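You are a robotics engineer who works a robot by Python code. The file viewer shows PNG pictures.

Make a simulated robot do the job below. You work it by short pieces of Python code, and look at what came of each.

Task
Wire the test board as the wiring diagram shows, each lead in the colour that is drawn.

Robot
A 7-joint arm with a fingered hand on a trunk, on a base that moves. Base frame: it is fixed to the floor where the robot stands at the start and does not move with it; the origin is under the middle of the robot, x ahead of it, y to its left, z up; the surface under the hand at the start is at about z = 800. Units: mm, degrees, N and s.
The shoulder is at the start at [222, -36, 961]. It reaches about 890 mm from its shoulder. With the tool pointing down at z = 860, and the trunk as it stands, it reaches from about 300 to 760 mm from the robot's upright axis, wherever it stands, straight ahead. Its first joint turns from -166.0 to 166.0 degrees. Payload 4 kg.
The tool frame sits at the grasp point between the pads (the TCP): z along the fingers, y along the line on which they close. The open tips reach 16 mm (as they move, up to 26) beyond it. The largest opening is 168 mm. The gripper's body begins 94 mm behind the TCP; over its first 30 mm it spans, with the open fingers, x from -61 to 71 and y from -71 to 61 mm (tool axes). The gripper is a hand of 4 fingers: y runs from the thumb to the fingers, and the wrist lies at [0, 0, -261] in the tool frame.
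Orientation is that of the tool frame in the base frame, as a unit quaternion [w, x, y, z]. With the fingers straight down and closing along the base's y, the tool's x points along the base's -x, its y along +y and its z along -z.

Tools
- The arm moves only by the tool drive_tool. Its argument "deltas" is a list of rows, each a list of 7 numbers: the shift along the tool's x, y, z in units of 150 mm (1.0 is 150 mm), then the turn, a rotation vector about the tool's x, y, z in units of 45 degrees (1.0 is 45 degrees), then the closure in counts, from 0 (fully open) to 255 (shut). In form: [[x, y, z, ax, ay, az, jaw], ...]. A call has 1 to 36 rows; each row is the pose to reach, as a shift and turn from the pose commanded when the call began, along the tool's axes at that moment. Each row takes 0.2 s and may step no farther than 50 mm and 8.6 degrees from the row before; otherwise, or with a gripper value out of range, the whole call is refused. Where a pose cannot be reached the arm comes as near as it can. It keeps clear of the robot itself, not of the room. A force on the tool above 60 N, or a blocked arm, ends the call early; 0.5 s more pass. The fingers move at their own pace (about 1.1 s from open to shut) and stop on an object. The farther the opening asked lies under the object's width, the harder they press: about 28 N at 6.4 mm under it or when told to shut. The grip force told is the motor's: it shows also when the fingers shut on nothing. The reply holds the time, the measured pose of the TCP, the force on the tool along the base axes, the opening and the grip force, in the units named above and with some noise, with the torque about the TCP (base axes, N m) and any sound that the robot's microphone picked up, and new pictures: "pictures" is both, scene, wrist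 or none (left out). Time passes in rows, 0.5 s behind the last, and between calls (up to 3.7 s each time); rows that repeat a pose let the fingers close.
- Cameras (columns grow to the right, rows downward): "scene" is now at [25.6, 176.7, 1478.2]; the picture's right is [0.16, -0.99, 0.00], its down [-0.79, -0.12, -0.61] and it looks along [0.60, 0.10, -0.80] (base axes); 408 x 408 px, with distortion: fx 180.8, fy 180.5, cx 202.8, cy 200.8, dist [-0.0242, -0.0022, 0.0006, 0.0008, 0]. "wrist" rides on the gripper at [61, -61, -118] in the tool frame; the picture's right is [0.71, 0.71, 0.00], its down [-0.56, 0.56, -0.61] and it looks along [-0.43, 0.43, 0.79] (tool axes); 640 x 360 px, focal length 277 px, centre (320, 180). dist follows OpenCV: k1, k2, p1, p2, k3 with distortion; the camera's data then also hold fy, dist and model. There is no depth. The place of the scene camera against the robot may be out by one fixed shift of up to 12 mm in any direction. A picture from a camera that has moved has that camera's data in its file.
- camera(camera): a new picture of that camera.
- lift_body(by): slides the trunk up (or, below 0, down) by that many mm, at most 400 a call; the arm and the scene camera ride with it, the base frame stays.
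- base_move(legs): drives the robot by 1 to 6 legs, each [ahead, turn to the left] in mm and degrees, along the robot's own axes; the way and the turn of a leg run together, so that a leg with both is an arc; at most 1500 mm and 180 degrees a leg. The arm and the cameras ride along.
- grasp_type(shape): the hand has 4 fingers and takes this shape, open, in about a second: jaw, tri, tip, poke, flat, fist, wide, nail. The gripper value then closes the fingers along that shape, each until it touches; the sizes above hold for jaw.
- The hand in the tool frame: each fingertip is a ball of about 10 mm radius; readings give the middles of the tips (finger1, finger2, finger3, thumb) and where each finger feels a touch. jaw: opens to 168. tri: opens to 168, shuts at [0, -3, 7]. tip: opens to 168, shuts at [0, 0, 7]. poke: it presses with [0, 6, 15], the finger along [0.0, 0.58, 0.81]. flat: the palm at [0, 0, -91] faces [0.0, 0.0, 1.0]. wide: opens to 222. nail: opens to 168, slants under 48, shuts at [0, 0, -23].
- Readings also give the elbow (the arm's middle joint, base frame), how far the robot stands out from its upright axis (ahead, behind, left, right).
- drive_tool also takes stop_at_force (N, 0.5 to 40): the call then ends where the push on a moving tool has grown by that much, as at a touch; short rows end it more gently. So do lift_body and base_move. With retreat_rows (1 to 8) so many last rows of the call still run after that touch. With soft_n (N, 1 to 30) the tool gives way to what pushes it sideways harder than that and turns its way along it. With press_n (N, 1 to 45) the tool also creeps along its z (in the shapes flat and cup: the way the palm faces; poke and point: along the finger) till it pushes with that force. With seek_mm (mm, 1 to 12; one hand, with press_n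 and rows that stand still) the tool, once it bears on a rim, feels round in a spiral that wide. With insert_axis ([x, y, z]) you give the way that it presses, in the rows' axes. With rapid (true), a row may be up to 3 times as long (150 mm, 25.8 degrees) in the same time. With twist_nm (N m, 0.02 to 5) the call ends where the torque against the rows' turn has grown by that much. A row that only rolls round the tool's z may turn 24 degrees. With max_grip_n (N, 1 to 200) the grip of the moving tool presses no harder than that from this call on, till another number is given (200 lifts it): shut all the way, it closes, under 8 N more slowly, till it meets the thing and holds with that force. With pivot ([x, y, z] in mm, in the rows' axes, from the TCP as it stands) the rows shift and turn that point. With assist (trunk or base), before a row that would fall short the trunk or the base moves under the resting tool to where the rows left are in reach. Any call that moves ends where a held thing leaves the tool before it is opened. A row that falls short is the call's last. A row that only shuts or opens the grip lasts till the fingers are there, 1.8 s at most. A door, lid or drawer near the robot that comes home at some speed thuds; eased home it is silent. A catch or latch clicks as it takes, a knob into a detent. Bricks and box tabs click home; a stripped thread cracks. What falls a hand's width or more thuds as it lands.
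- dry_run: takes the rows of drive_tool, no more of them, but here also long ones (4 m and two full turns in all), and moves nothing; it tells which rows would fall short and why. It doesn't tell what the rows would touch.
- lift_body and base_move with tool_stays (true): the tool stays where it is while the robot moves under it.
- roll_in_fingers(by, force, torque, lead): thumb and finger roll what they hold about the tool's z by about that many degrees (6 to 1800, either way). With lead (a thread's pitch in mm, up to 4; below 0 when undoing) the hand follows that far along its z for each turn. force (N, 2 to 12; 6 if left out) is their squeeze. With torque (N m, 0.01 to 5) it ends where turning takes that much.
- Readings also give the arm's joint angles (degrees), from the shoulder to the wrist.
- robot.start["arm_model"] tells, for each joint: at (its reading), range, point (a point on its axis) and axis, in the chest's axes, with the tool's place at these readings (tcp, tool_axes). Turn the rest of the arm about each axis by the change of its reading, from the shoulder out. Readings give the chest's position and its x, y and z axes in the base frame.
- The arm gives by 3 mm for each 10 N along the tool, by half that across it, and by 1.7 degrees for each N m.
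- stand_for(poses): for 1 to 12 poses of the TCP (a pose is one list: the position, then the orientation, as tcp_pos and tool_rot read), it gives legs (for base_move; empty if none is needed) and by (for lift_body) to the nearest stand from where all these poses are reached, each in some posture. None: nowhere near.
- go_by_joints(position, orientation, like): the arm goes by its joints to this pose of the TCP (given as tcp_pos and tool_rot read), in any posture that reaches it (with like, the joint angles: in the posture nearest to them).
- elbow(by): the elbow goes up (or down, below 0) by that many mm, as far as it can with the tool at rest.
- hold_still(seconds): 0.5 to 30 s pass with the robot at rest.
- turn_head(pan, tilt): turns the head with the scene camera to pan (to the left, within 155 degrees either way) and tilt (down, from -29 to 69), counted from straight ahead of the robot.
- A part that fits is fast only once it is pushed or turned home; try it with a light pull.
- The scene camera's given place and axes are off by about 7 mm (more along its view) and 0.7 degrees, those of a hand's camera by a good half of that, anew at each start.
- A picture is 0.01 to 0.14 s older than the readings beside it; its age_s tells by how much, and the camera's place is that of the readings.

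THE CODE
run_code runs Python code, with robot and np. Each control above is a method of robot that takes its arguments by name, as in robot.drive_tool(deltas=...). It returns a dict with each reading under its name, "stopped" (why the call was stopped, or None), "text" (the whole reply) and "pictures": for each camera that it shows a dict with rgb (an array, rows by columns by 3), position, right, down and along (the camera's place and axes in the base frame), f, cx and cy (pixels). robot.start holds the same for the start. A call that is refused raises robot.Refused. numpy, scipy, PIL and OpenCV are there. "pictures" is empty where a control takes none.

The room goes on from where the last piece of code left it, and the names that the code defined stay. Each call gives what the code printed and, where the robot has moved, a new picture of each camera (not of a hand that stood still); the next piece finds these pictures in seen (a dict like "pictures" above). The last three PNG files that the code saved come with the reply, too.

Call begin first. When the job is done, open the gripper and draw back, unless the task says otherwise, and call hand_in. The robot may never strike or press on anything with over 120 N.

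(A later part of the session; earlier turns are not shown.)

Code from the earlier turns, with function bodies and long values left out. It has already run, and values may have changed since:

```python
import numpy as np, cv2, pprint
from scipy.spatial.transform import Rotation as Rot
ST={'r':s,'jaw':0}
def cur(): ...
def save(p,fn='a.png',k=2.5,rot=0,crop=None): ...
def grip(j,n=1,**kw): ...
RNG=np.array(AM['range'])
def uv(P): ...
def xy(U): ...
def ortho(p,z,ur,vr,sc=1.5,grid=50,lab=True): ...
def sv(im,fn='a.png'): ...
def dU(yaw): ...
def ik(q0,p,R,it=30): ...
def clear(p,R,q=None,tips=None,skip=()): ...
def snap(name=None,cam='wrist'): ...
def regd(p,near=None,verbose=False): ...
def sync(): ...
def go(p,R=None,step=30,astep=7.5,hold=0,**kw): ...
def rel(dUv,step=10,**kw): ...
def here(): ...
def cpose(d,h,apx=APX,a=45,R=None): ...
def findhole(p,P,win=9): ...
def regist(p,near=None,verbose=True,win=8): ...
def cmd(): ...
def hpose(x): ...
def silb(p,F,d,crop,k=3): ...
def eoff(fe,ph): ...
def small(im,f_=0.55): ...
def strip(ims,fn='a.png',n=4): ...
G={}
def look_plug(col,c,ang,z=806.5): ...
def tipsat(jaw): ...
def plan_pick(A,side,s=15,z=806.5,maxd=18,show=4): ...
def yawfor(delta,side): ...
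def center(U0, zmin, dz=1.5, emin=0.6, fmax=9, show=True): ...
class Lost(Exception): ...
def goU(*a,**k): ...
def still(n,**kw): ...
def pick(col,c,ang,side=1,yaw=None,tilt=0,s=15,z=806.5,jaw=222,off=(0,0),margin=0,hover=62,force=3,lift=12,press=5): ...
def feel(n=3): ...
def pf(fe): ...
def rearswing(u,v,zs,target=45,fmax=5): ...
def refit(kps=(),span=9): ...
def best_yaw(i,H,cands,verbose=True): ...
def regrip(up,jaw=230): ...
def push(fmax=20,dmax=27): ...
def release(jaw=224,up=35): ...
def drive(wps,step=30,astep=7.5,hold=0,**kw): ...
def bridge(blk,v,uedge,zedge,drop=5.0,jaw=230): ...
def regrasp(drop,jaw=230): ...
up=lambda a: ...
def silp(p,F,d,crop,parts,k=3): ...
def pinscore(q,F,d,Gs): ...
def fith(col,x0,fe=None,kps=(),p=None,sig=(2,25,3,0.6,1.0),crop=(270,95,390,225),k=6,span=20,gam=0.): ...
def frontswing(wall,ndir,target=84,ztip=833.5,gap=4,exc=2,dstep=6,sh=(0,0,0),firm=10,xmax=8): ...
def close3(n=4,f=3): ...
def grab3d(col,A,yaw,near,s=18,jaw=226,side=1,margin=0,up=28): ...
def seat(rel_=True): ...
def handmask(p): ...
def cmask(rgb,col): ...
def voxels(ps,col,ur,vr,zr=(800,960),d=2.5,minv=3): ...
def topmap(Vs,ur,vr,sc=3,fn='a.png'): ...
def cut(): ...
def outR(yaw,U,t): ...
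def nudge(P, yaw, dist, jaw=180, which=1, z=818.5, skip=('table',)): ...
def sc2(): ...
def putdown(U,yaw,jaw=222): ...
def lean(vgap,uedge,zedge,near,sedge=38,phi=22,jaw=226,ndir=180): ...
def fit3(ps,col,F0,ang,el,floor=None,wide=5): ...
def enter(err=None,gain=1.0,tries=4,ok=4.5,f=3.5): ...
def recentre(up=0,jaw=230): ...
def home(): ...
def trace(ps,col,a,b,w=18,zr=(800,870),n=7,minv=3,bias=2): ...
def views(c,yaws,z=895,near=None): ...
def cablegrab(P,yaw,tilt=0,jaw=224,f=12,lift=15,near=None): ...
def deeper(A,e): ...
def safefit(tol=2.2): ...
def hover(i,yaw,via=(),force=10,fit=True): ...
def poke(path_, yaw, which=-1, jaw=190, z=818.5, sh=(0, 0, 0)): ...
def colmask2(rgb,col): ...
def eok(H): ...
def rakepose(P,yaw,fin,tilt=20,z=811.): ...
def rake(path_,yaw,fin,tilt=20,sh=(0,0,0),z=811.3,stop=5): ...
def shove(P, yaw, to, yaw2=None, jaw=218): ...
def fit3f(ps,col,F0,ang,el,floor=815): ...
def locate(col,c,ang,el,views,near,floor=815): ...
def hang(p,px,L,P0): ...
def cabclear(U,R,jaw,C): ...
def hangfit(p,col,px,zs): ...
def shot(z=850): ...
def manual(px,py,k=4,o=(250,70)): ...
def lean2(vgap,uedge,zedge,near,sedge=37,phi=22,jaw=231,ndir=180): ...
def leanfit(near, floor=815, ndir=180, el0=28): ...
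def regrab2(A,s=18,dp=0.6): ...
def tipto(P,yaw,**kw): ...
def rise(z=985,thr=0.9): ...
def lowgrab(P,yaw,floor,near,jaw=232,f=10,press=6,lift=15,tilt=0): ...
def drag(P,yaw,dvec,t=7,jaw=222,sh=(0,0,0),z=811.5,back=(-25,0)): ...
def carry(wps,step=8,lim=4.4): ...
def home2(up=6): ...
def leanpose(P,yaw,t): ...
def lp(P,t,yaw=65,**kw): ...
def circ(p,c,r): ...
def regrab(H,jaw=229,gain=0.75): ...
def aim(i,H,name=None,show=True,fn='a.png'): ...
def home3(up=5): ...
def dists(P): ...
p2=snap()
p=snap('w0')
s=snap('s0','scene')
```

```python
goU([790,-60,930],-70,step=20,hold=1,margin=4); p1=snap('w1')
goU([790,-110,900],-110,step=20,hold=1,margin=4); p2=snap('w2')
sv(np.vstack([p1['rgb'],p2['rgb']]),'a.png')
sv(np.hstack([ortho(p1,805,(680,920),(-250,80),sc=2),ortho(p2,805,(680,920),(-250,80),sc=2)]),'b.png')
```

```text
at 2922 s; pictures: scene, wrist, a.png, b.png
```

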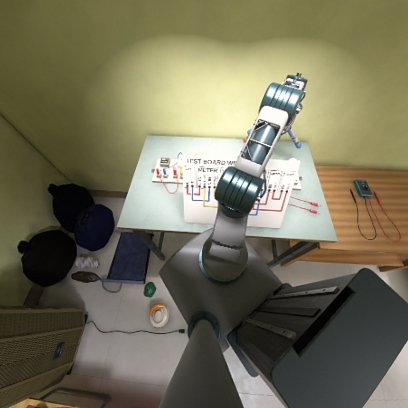

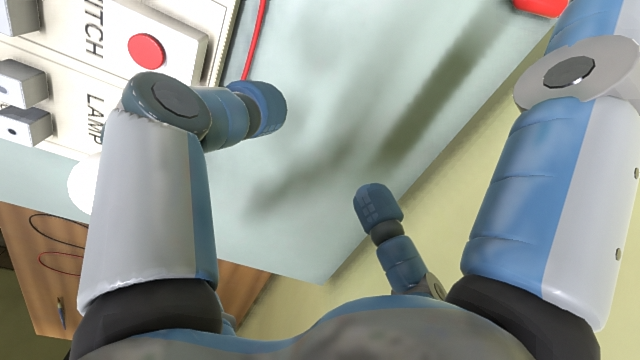

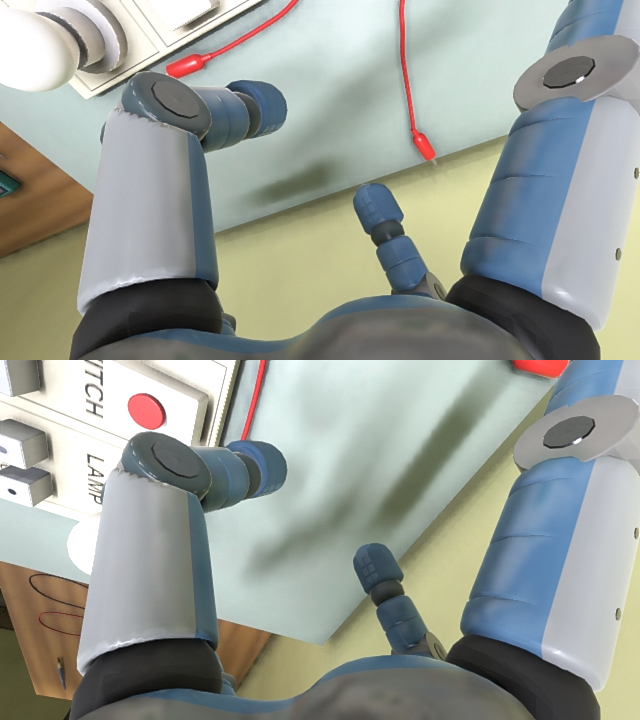

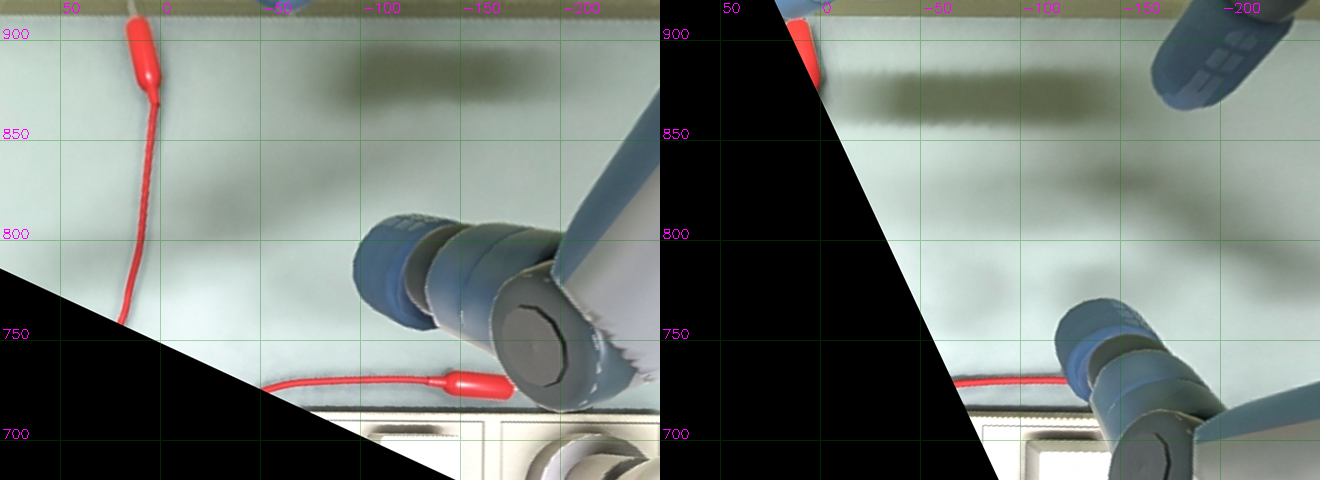

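```python
goU([790,60,900],-70,step=20,hold=1,margin=4); p1=snap('w1')
goU([790,170,930],-70,step=20,hold=1,margin=4); p2=snap('w2')
sv(np.vstack([p1['rgb'],p2['rgb']]),'a.png')
sv(np.hstack([ortho(p1,805,(650,920),(-100,230),sc=2),ortho(p2,805,(650,920),(-100,230),sc=2)]),'b.png')
for U in ([755,-12,818],[800,70,818],[820,110,818],[840,130,818]):
    for y in (-90,-60,-120):
        print(U,y,clear(xy(U),dU(y),tips=tipsat(255),skip=('table',))[:2])
```

```text
[755, -12, 818] -90 [(1.5, 'outlet', 'f3'), (8.7, 'board', 'f3')]
[755, -12, 818] -60 [(-0.4, 'fuse', 'f0'), (5.5, 'outlet', 'f3')]
[755, -12, 818] -120 [(-10.0, 'switch', 'f2'), (6.0, 'board', 'f2')]
[800, 70, 818] -90 [(40.3, 'board', 'f3'), (50.0, 'wall', 'wrist')]
[800, 70, 818] -60 [(13.8, 'board', 'f0'), (30.0, 'breaker', 'f0')]
[800, 70, 818] -120 [(15.5, 'board', 'f2'), (26.0, 'outlet', 'f2')]
[820, 110, 818] -90 [(30.0, 'wall', 'wrist'), (55.4, 'board', 'f3')]
[820, 110, 818] -60 [(26.0, 'wall', 'f2'), (30.6, 'board', 'f0')]
[820, 110, 818] -120 [(26.0, 'wall', 'f0'), (32.5, 'board', 'f2')]
[840, 130, 818] -90 [(10.0, 'wall', 'wrist'), (71.7, 'board', 'f3')]
[840, 130, 818] -60 [(6.0, 'wall', 'f2'), (49.3, 'board', 'f0')]
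[840, 130, 818] -120 [(6.0, 'wall', 'f0'), (51.3, 'board', 'f2')]
at 2926 s; pictures: scene, wrist, a.png, b.png
```

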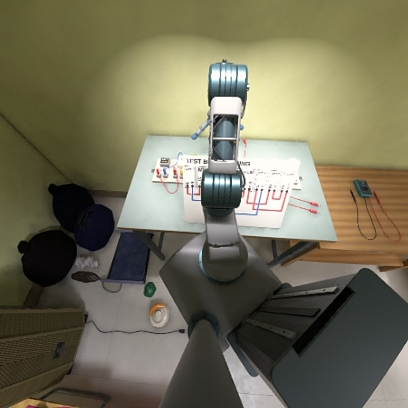

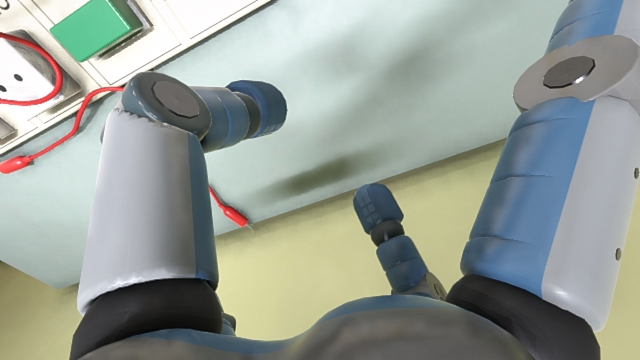

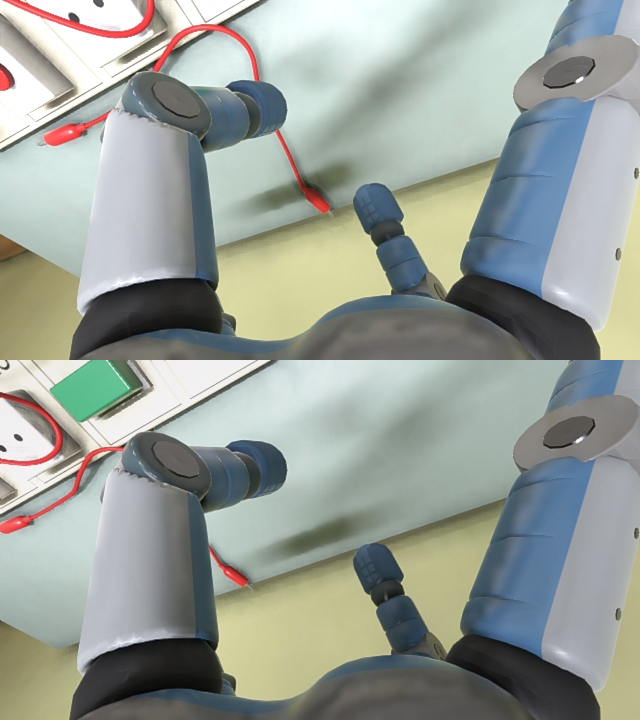

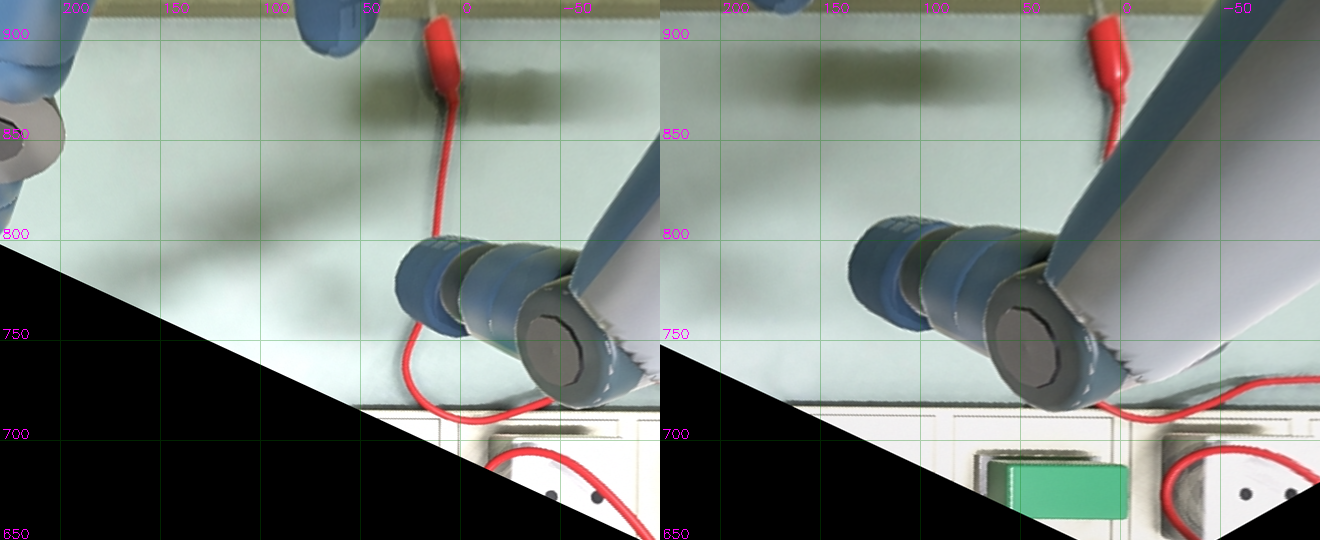

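```python
goU([766,-12,900],-88,step=20,margin=4); grip(250,n=3,max_grip_n=5)
goU([766,-12,840],-88,step=15,margin=3,hold=1); im0=snap()['rgb']
goU([766,-12,823],-88,step=6,margin=0,skip=('table',))
r=rel([0,0,-9],step=1.2,stop_at_force=2); print(uv(cur()[0]),r.get('touch')); rel([0,0,1.0]); z=here()[0][2]
r=go(xy([770,45,z]),None,step=4); print(uv(r['force'])); im1=snap()['rgb']
r=go(xy([790,80,z]),None,step=4); print(uv(r['force'])); im2=snap()['rgb']
sv(np.vstack([np.hstack([im0,im1]),np.hstack([im2,im2*0])]))
```

```text
STOPPED stopped in row 8: the force on the tool changed by as much as was aske
[765.8 -12.3 815.7] None
[-0.7 -0.5 -0.3]
[-0.3  0.4  0.1]
at 2942 s; pictures: scene, wrist, a.png
```

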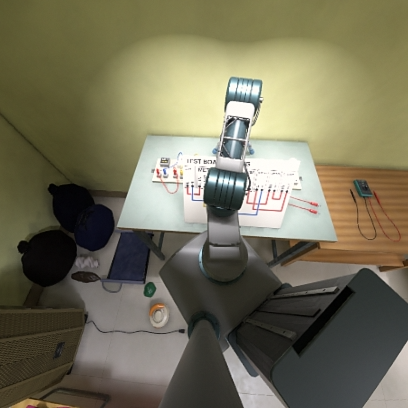

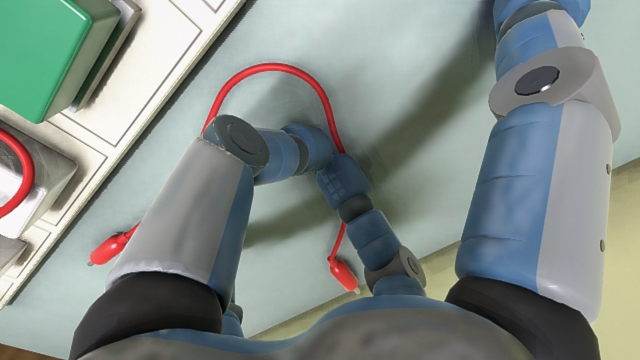

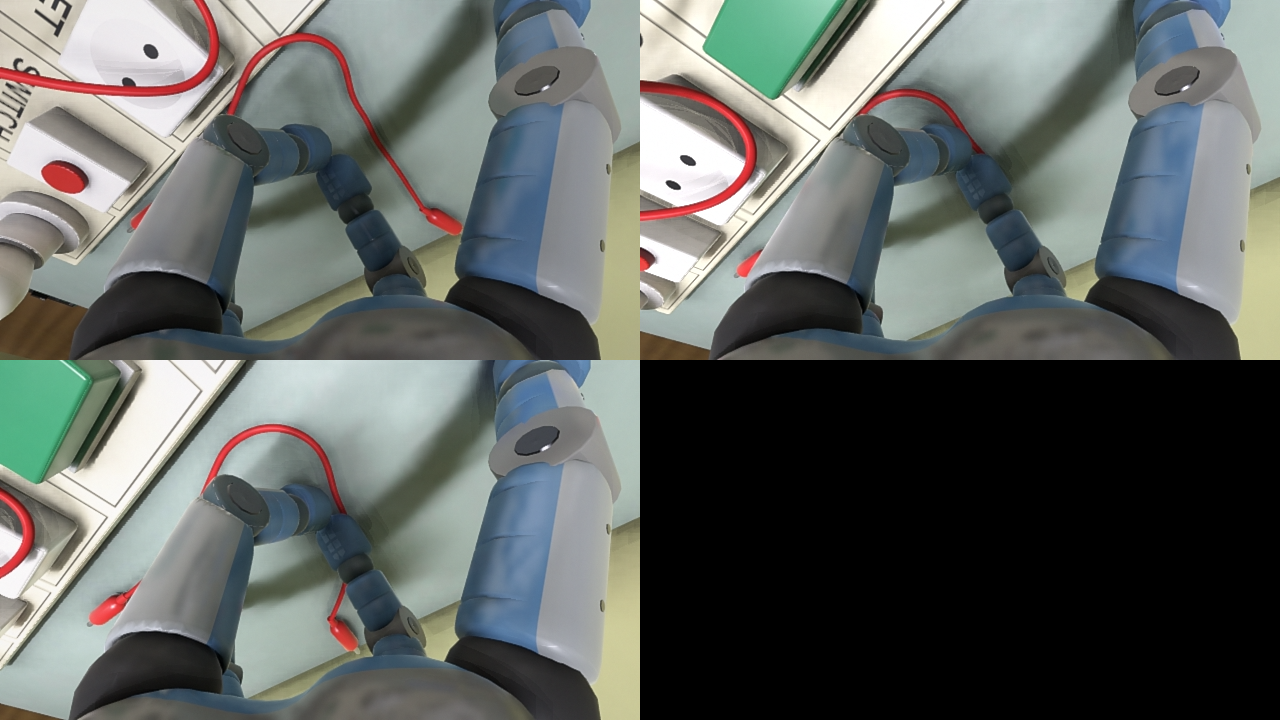

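```python
p0=snap()
r=go(xy([818,115,z]),None,step=4); print(uv(r['force'])); p1=snap()
sv(np.vstack([p0['rgb'],p1['rgb']]))
sv(np.hstack([ortho(p0,805,(680,920),(-150,180),sc=2),ortho(p1,805,(680,920),(-150,180),sc=2)]),'b.png')
```

```text
[-0.1  0.1  0. ]
at 2945 s; pictures: scene, wrist, a.png, b.png
```

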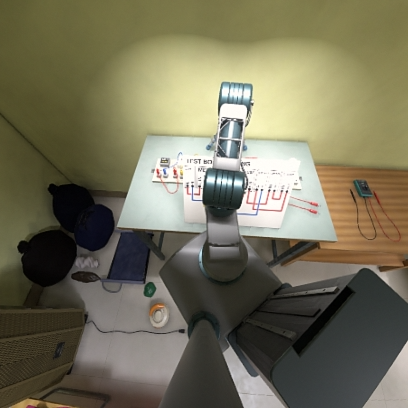

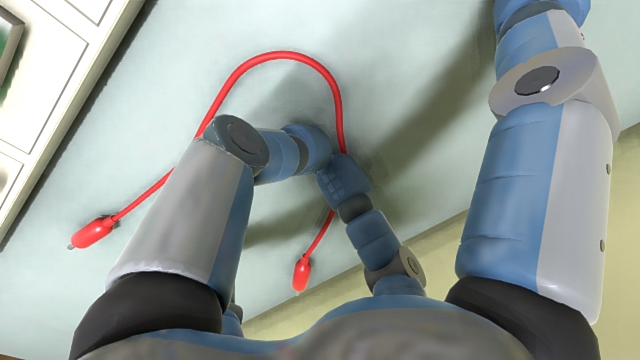

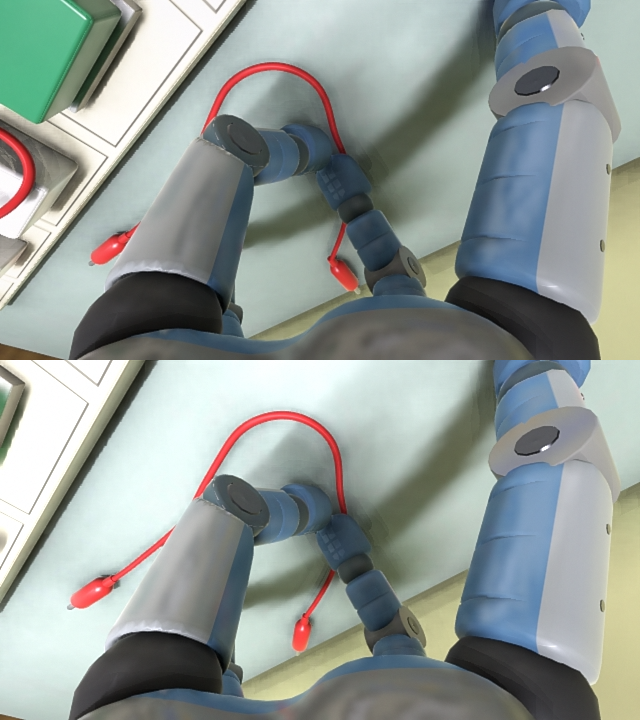

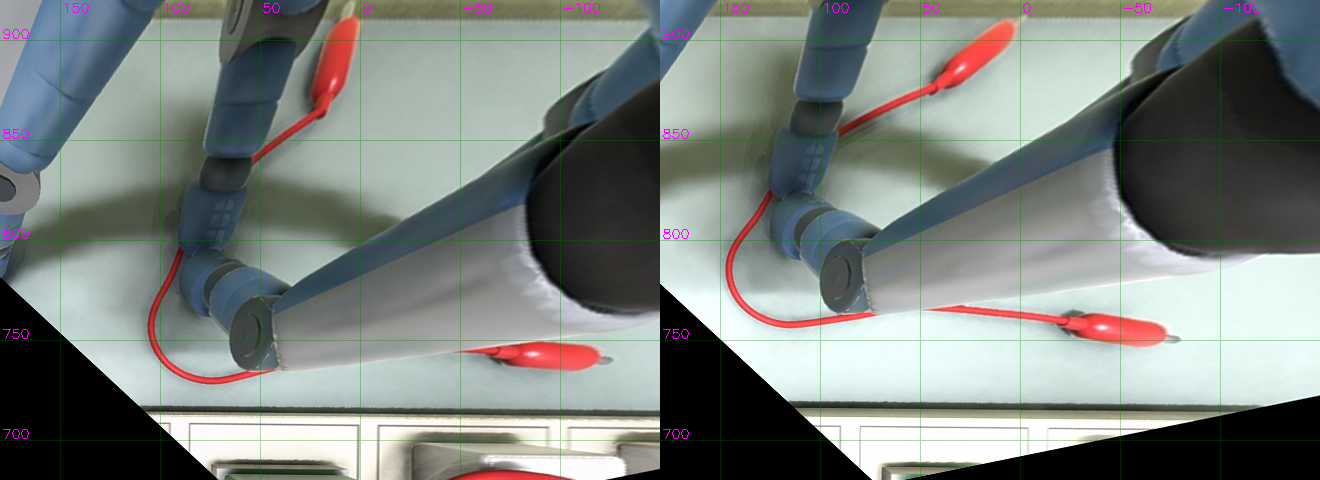

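```python
print(clear(xy([812,240,z]),dU(-88),tips=tipsat(255),skip=('table',))[:2])
r=go(xy([814,180,z]),None,step=5); print(uv(r['force'])); p0=snap()
r=go(xy([812,240,z]),None,step=5); print(uv(r['force'])); p1=snap()
sv(np.vstack([p0['rgb'],p1['rgb']]))
sv(np.hstack([ortho(p0,805,(680,920),(-30,300),sc=2),ortho(p1,805,(680,920),(-30,300),sc=2)]),'b.png')
```

```text
[(38.0, 'wall', 'wrist'), (47.4, 'board', 'f3')]
[-0.1  0.3  0.3]
[ 0.2 -0.1  1.2]
at 2951 s; pictures: scene, wrist, a.png, b.png
```

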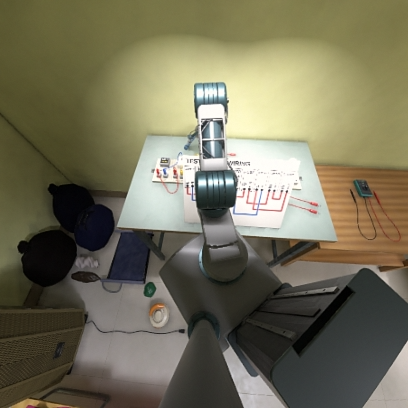

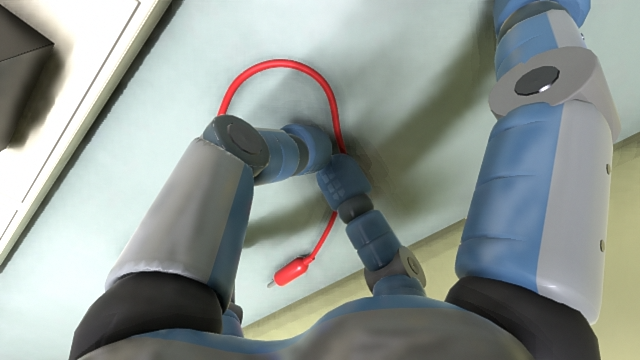

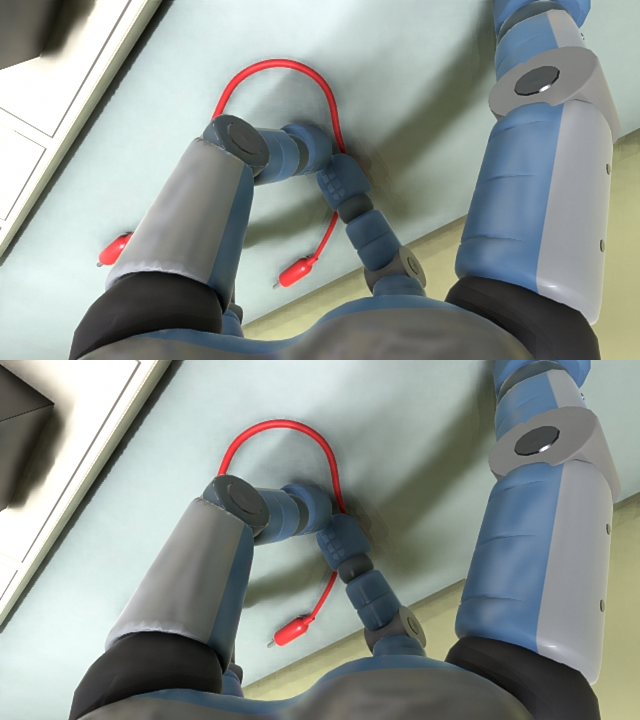

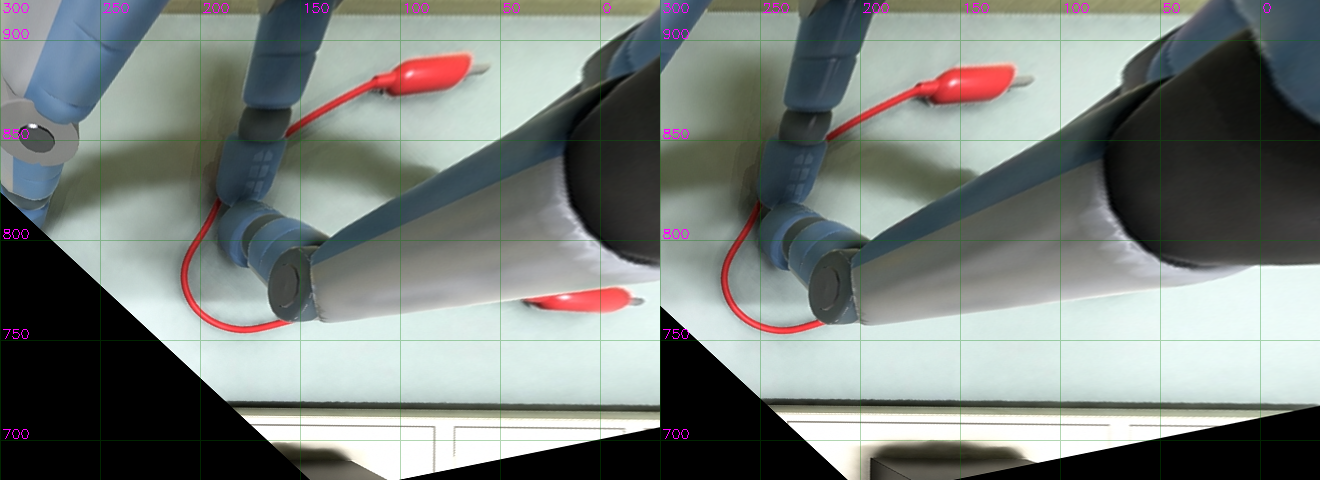

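```python
rel([-3,-6,0.5]); rel([0,0,45],step=10); grip(165,max_grip_n=200)
goU([778,70,880],-88,step=15,hold=1,margin=3); p0=snap()
sv(ortho(p0,805,(680,920),(-30,300),sc=2),'b.png')
A=look_plug('r',(778,70),-88); sv(A['im'],'a.png')
print(ST['r']['joint angles'])
for y in (60,70,80,90,100):
    q,e=ik(ST['r']['joint angles'],xy([778,70,818]),dU(y),it=100); print(y,np.round(q),e)
```

```text
plug F [781.5  66.9 806.5] ang -88.8 fill 0.93 cmd-cam [ 1.4 -0.3  1.2]
[36.2, 13.7, 38.5, 89.5, 0.3, 51.8, -13.1]
60 [  95.  -62.   61.   61.   -0.   58. -143.] 0.03171184709192631
70 [  97.  -66.   63.   57.   -0.   60. -153.] 0.03662026898053903
80 [ 100.  -68.   65.   53.   -0.   62. -162.] 0.04406146124353091
90 [ 102.  -71.   67.   49.   -0.   64. -172.] 0.3842290999099217
100 [-16.  78.  76.  33.   0.  72. 147.] 0.19859080251264732
at 2958 s; pictures: scene, wrist, b.png, a.png
```

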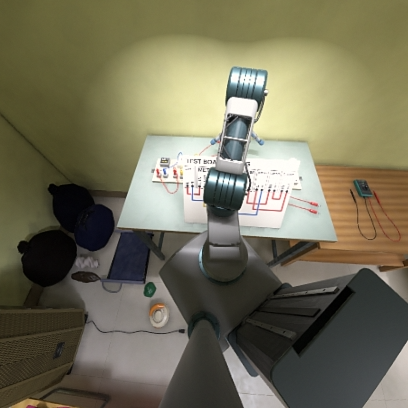

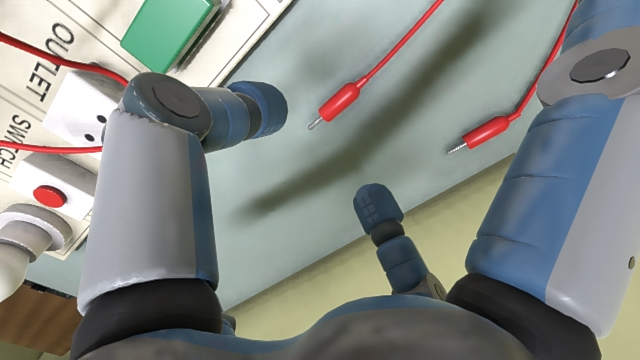

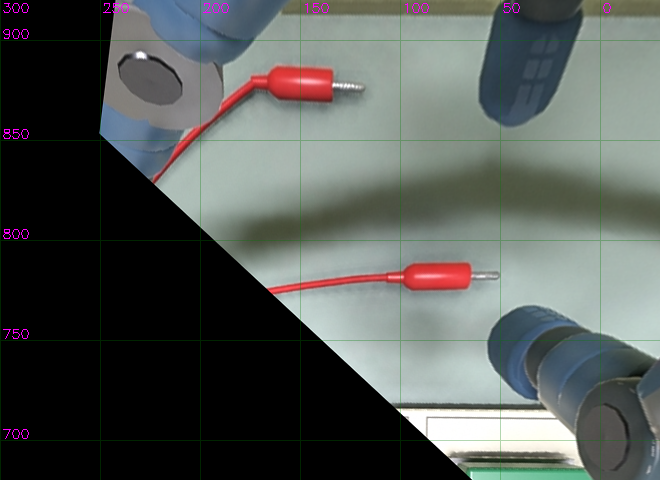

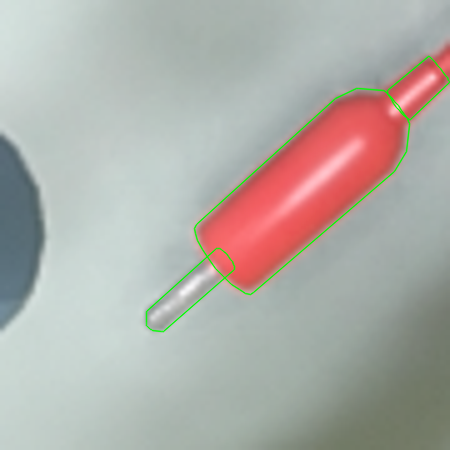

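```python
print(RNG.tolist())
goU([770,82,975],-88,step=25,margin=4); goU([770,82,975],0,step=25,astep=8,margin=4); goU([775,82,975],84,step=25,astep=8,margin=4); print(ST['r']['joint angles'])
H=pick('r',(781.2,82),-88.8,side=1,s=16,jaw=223,yaw=85,press=6.5); print(ST['r']['joint angles'])
```

```text
[[-164.0, 164.0], [-135.0, 135.0], [-84.0, 118.0], [2.0, 147.0], [-84.0, 84.0], [-115.0, 115.0], [-172.0, 172.0]]
Traceback (most recent call last):
  File "code323", line 2, in <module>
    goU([770,82,975],-88,step=25,margin=4); goU([770,82,975],0,step=25,astep=8,margin=4); goU([775,82,975],84,step=25,astep=8,margin=4); print(ST['r']['joint angles'])
                                                                                          ~~~^^^^^^^^^^^^^^^^^^^^^^^^^^^^^^^^^^^^^^^^^^
  File "code65", line 4, in goU
    r=_goU0(*a,**k)
  File "code15", line 63, in goU
    if d<margin or e>3: raise RuntimeError(f'unsafe {w[:3]} ik {e}')
                        ^^^^^^^^^^^^^^^^^^^^^^^^^^^^^^^^^^^^^^^^^^^^
RuntimeError: unsafe [(14.5, 'wall', 'f2'), (50.5, 'card', 'shoulder'), (95.2, 'gusL', 'shoulder')] ik 6.542613211931594
at 2962 s; pictures: scene, wrist
```

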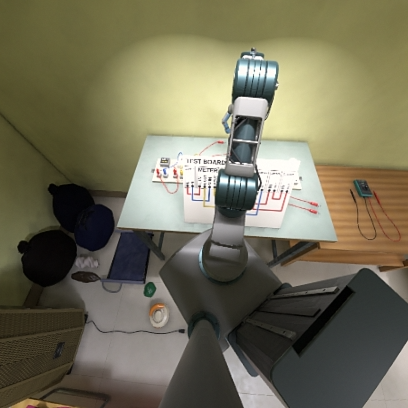

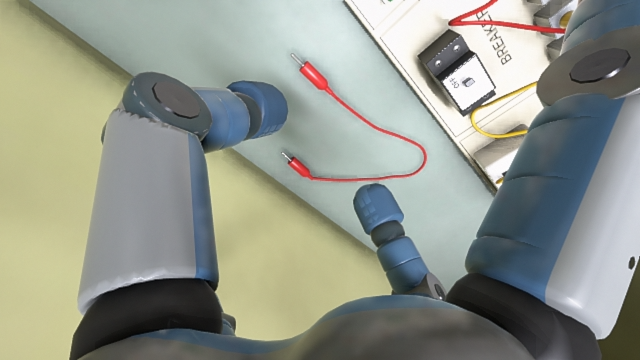

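```python
print(ST['r']['joint angles'])
def dry(U,R):
    p0,R0=cmd(); p=xy(U); R=dU(R) if np.isscalar(R) else R
    d=R0.T@(p-p0)/150; w=np.degrees(Rot.from_matrix(R0.T@R).as_rotvec())/45
    return robot.dry_run(deltas=[[*d,*w,165]])['text']
for y in (70,76,82,88): print(y,dry([781,82,818],y))
```

```text
[46.4, -1.5, 27.9, 86.1, -0.2, 66.3, -95.6]
70 every row is in reach
fingertips at the last pose, as now bent (base frame): [[734.0, 87.0, 832.0], [719.0, 216.0, 812.0], [780.0, 330.0, 831.0], [795.0, 201.0, 812.0]]
76 every row is in reach
fingertips at the last pose, as now bent (base frame): [[747.0, 85.0, 832.0], [718.0, 212.0, 812.0], [767.0, 332.0, 831.0], [796.0, 205.0, 812.0]]
82 every row is in reach
fingertips at the last pose, as now bent (base frame): [[760.0, 84.0, 832.0], [718.0, 208.0, 812.0], [754.0, 332.0, 831.0], [796.0, 209.0, 812.0]]
88 every row is in reach
fingertips at the last pose, as now bent (base frame): [[773.0, 85.0, 832.0], [718.0, 203.0, 812.0], [741.0, 331.0, 832.0], [796.0, 213.0, 812.0]]
at 2962 s; pictures: scene, wrist
```

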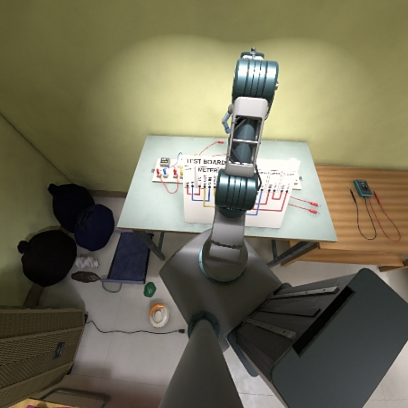

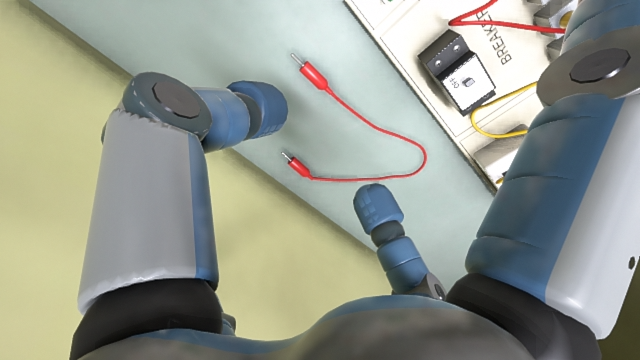

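```python
goU([775,82,975],60,step=25,astep=8,margin=4); print(ST['r']['joint angles'])
goU([781,82,875],68,step=20,astep=8,margin=4); print(ST['r']['joint angles'])
for y in (74,80):
    try: goU([781,82,875],y,step=20,astep=3,margin=4); print(y,ST['r']['joint angles'],uv(ST['r']['elbow']))
    except Exception as e: print(y,e); break
```

```text
[53.4, -11.6, 29.1, 84.1, 0.2, 67.0, -152.8]
[54.6, -13.1, 39.3, 88.8, -0.1, 51.8, -160.3]
74 [55.2, -13.9, 39.6, 88.5, -0.1, 51.8, -165.9] [ 532.3   90.3 1287. ]
80 [56.0, -14.9, 39.9, 87.9, 0.0, 52.5, -172.1] [ 534.7   88.5 1283.3]
at 2967 s; pictures: scene, wrist
```

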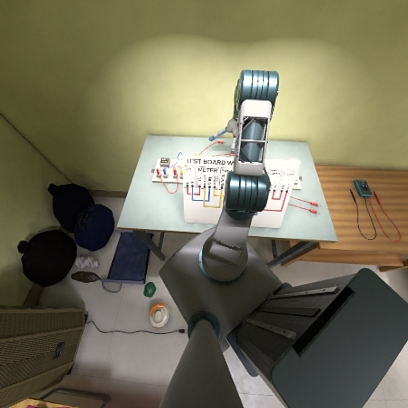

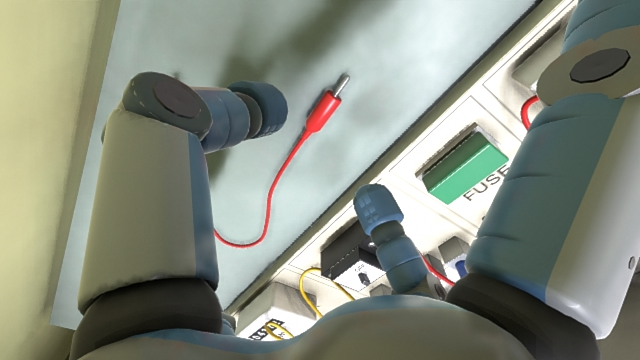

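```python
H=pick('r',(781.2,82),-88.8,side=1,s=16,jaw=222,yaw=78.5,press=6.5); print(ST['r']['joint angles'])
```

```text
plug F [780.3  68.9 806.5] ang -89.3 fill 0.89 cmd-cam [0.1 0.5 0.4]
  clear [(18.9, 'board', 'f1'), (28.5, 'fuse', 'f1'), (40.9, 'breaker', 'f1')]
STOPPED stopped in row 9: the force on the tool changed by as much as was aske
  down at [781.7  85.3 817.7] [None, [0.1, 21.6, 17.9], None, None]
  press [-0.8 -0.1  4.2] [None, [0.6, 20.9, 18.2], None, [0.1, -21.0, 18.1]]
  press [ 0.4 -0.2  7.1] [None, [1.1, 20.8, 17.8], None, [1.0, -21.5, 17.9]]
  gap 9.1 gf 3.1 tips [-0.1, 14.6, 6.4] [-0.8, -12.1, 5.9] idle [111.1, 0.7, -3.3] touch [None, [-0.7, 10.0, 13.0], None, [-0.1, -9.1, 14.5]] meanF [1.27, -1.03, 5.54]
  gap 8.8 gf 2.8 tips [-0.1, 14.6, 6.4] [0.4, -11.7, 8.0] idle [111.1, 0.7, -3.3] touch [None, [-0.2, 7.0, 10.3], None, [-0.2, -4.6, 9.1]] meanF [0.09, 0.16, 0.03]
  held [17.7  8.4 -4.5  2.   2.9] off [-0.   2.8] chord 11.85
[55.3, -14.6, 45.9, 88.5, 0.1, 45.7, -170.2]
at 2983 s; pictures: scene, wrist, a.png
```

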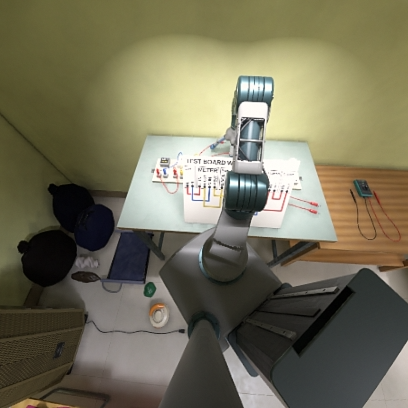

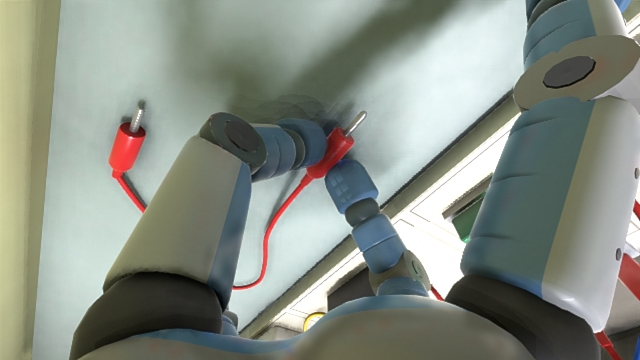

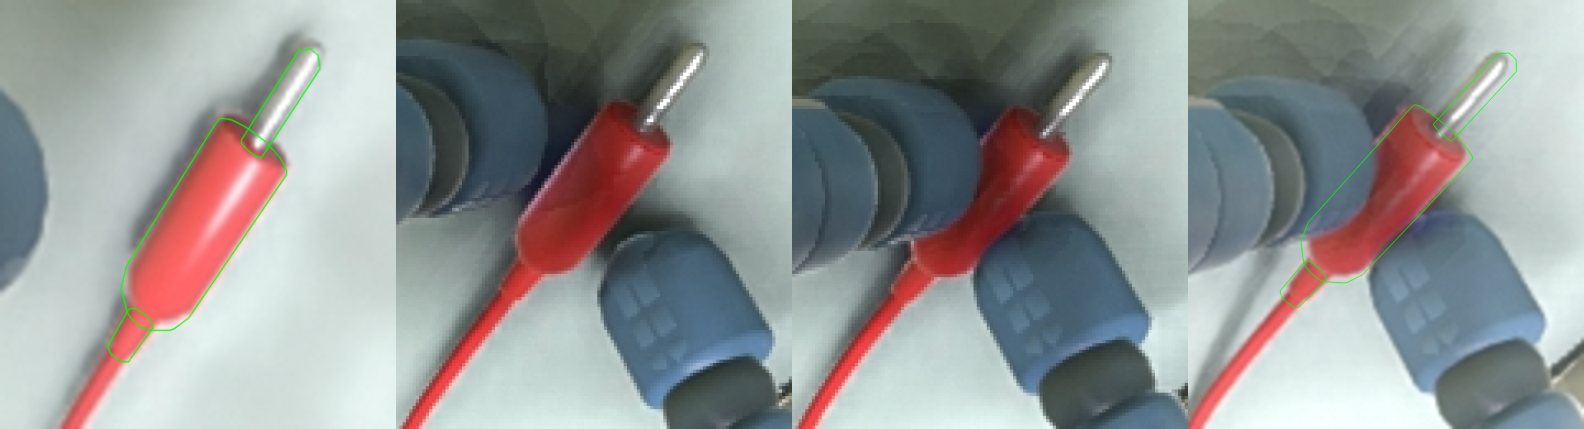

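```python
carry([([783,20,836],68),([788,-45,842],62),([790,-95,860],56)],step=8)
```

```text
[783, 20, 836] 68 [-0.2  0.3 -0.2] off [0.3 3. ] y 0.9 chord 12.2 dist 26.3 zc 7.2
[788, -45, 842] 62 [-0.9 -0.1 -0.7] off [0.1 2.5] y 0.9 chord 12.7 dist 26.3 zc 7.2
[790, -95, 860] 56 [-0.3  0.2 -1.1] off [0.  2.4] y 0.8 chord 12.5 dist 25.4 zc 7.0
at 2989 s; pictures: scene, wrist, a.png
```

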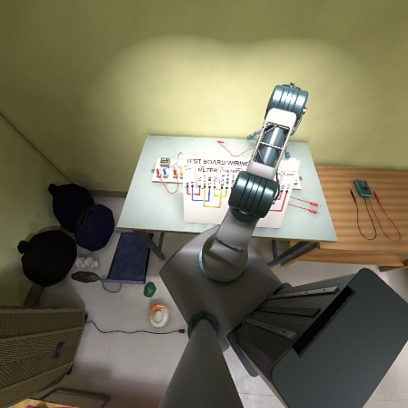

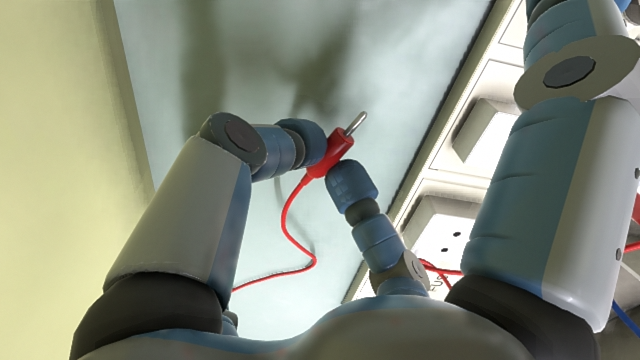

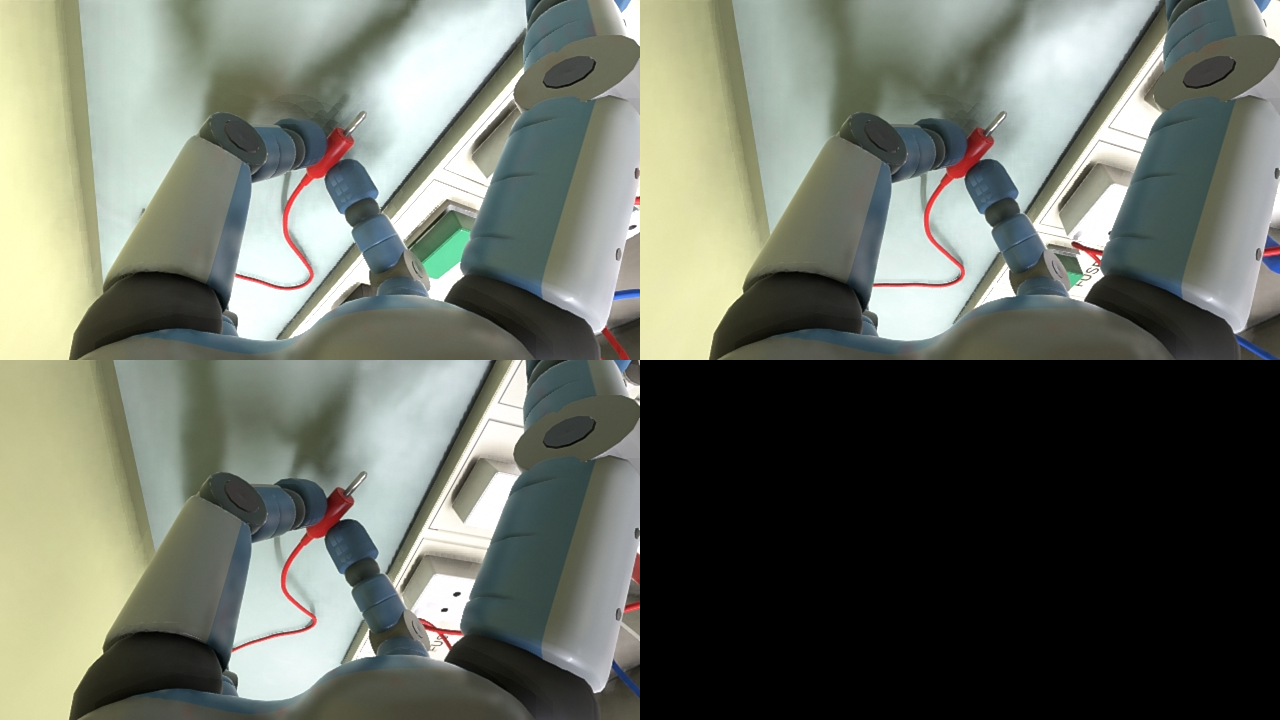

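```python
carry([([785,-105,925],50),([770,-112,928],25),([750,-112,930],0),([645,-114,930],0)],step=9)
```

```text
[785, -105, 925] 50 [-0.4  0.5 -0.3] off [0.1 2.7] y 0.6 chord 11.9 dist 25.4 zc 7.0
[770, -112, 928] 25 [0.6 0.1 0. ] off [-0.1  2.7] y 1.5 chord 12.2 dist 25.4 zc 7.0
[750, -112, 930] 0 [-0.7 -0.5 -0.4] off [0.2 2.7] y 0.9 chord 12.6 dist 25.4 zc 7.0
[645, -114, 930] 0 [ 0.5  0.  -0.6] off [-0.2  1.9] y 0.4 chord 11.2 dist 25.4 zc 7.0
at 2997 s; pictures: scene, wrist, a.png
```

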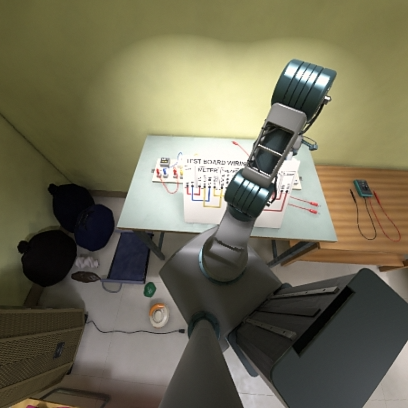

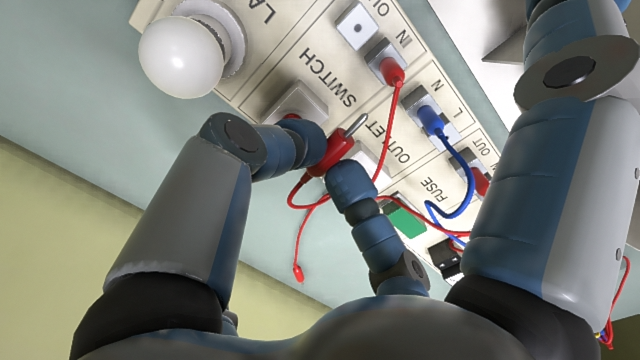

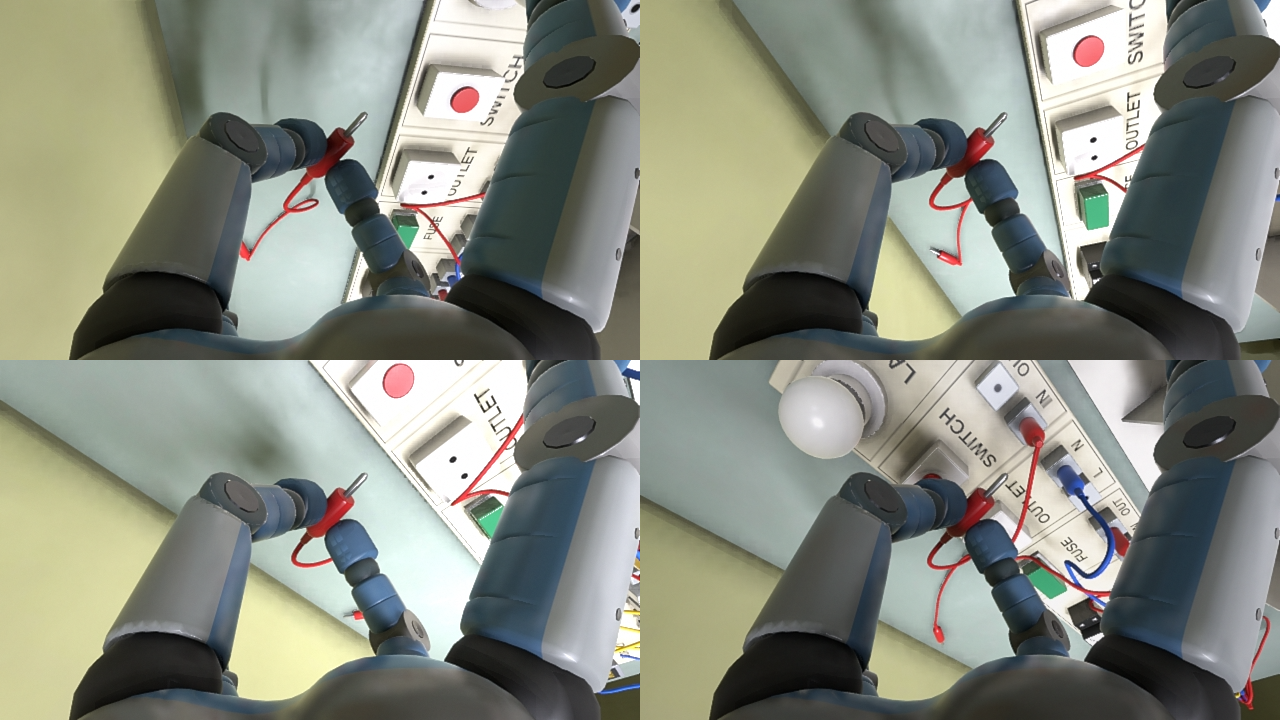

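```python
H=refit(span=6)
lean2(-112.5,652,842,15,sedge=35.5); A=leanfit(15,el0=34); strip(G['ims']+[A['im']])
```

```text
refit [17.8 12.8 -0.6  1.4  2.8] tip [32.4  1.  17.2] off [-0.4  1.8] y 1.0 chord 11.6 dist 25.4 zc 7.0
  lean shift [-0.3 -2.   0. ] z 846.9 [-0.5, -0.5, 0.9, 0.2, 0.7] off [-1.2  2.4] y 0.9 chord 12.7 dist 25.4 zc 7.0
  gap 16.2 gf 0.2 tips [-0.3, 16.9, 6.9] [0.2, -17.3, 6.4] idle [123.6, 0.5, -12.3] touch None meanF [0.13, 0.19, 0.19]
  F [ 620.6 -126.3  824.6] ang 211.7 el 30.2 tip [ 608.8 -133.6  816.6] relief [ 650.  -108.2  844.7] cmd-true [-0.6 -1.6 -0.1]
at 3007 s; pictures: scene, wrist, a.png
```

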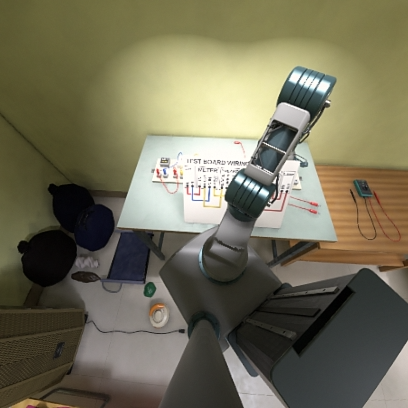

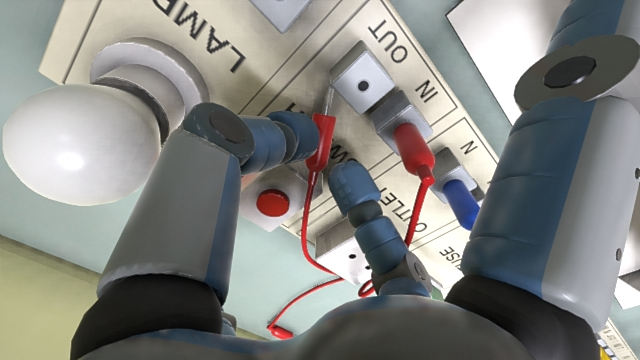

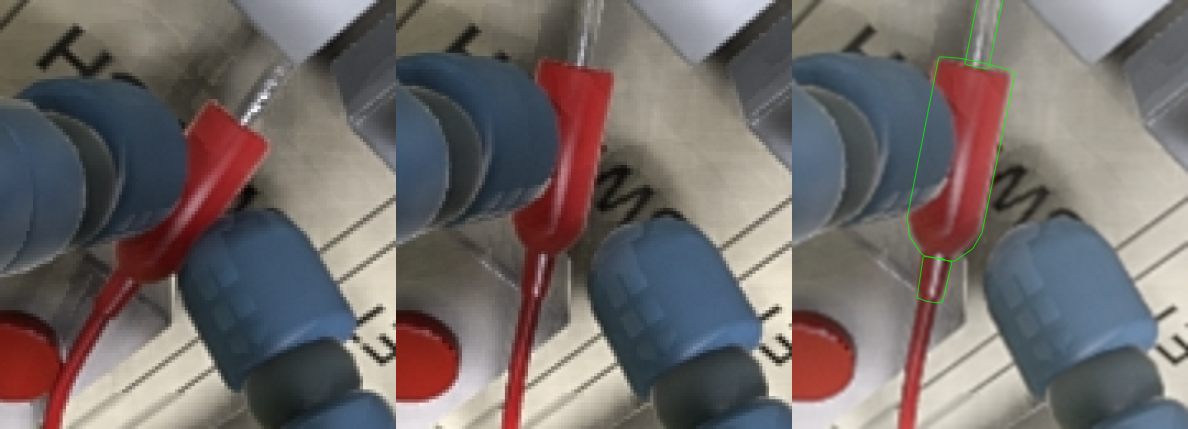

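```python
ST['blend']=False; grip(220,n=2); ST['blend']=True
A1=leanfit(15,ndir=205,el0=31); im=A1['im']
rel([0,0,35],step=8); print(rise(935)); p=snap(); save(p,'b.png',k=2); sv(im,'a.png')
```

```text
F [ 621.1 -126.2  824.4] ang 211.7 el 32.7 tip [ 609.7 -133.2  815.8] relief [ 649.8 -108.5  846. ] cmd-true [-0.6 -1.6 -0.1]
True
at 3013 s; pictures: scene, wrist, b.png, a.png
```

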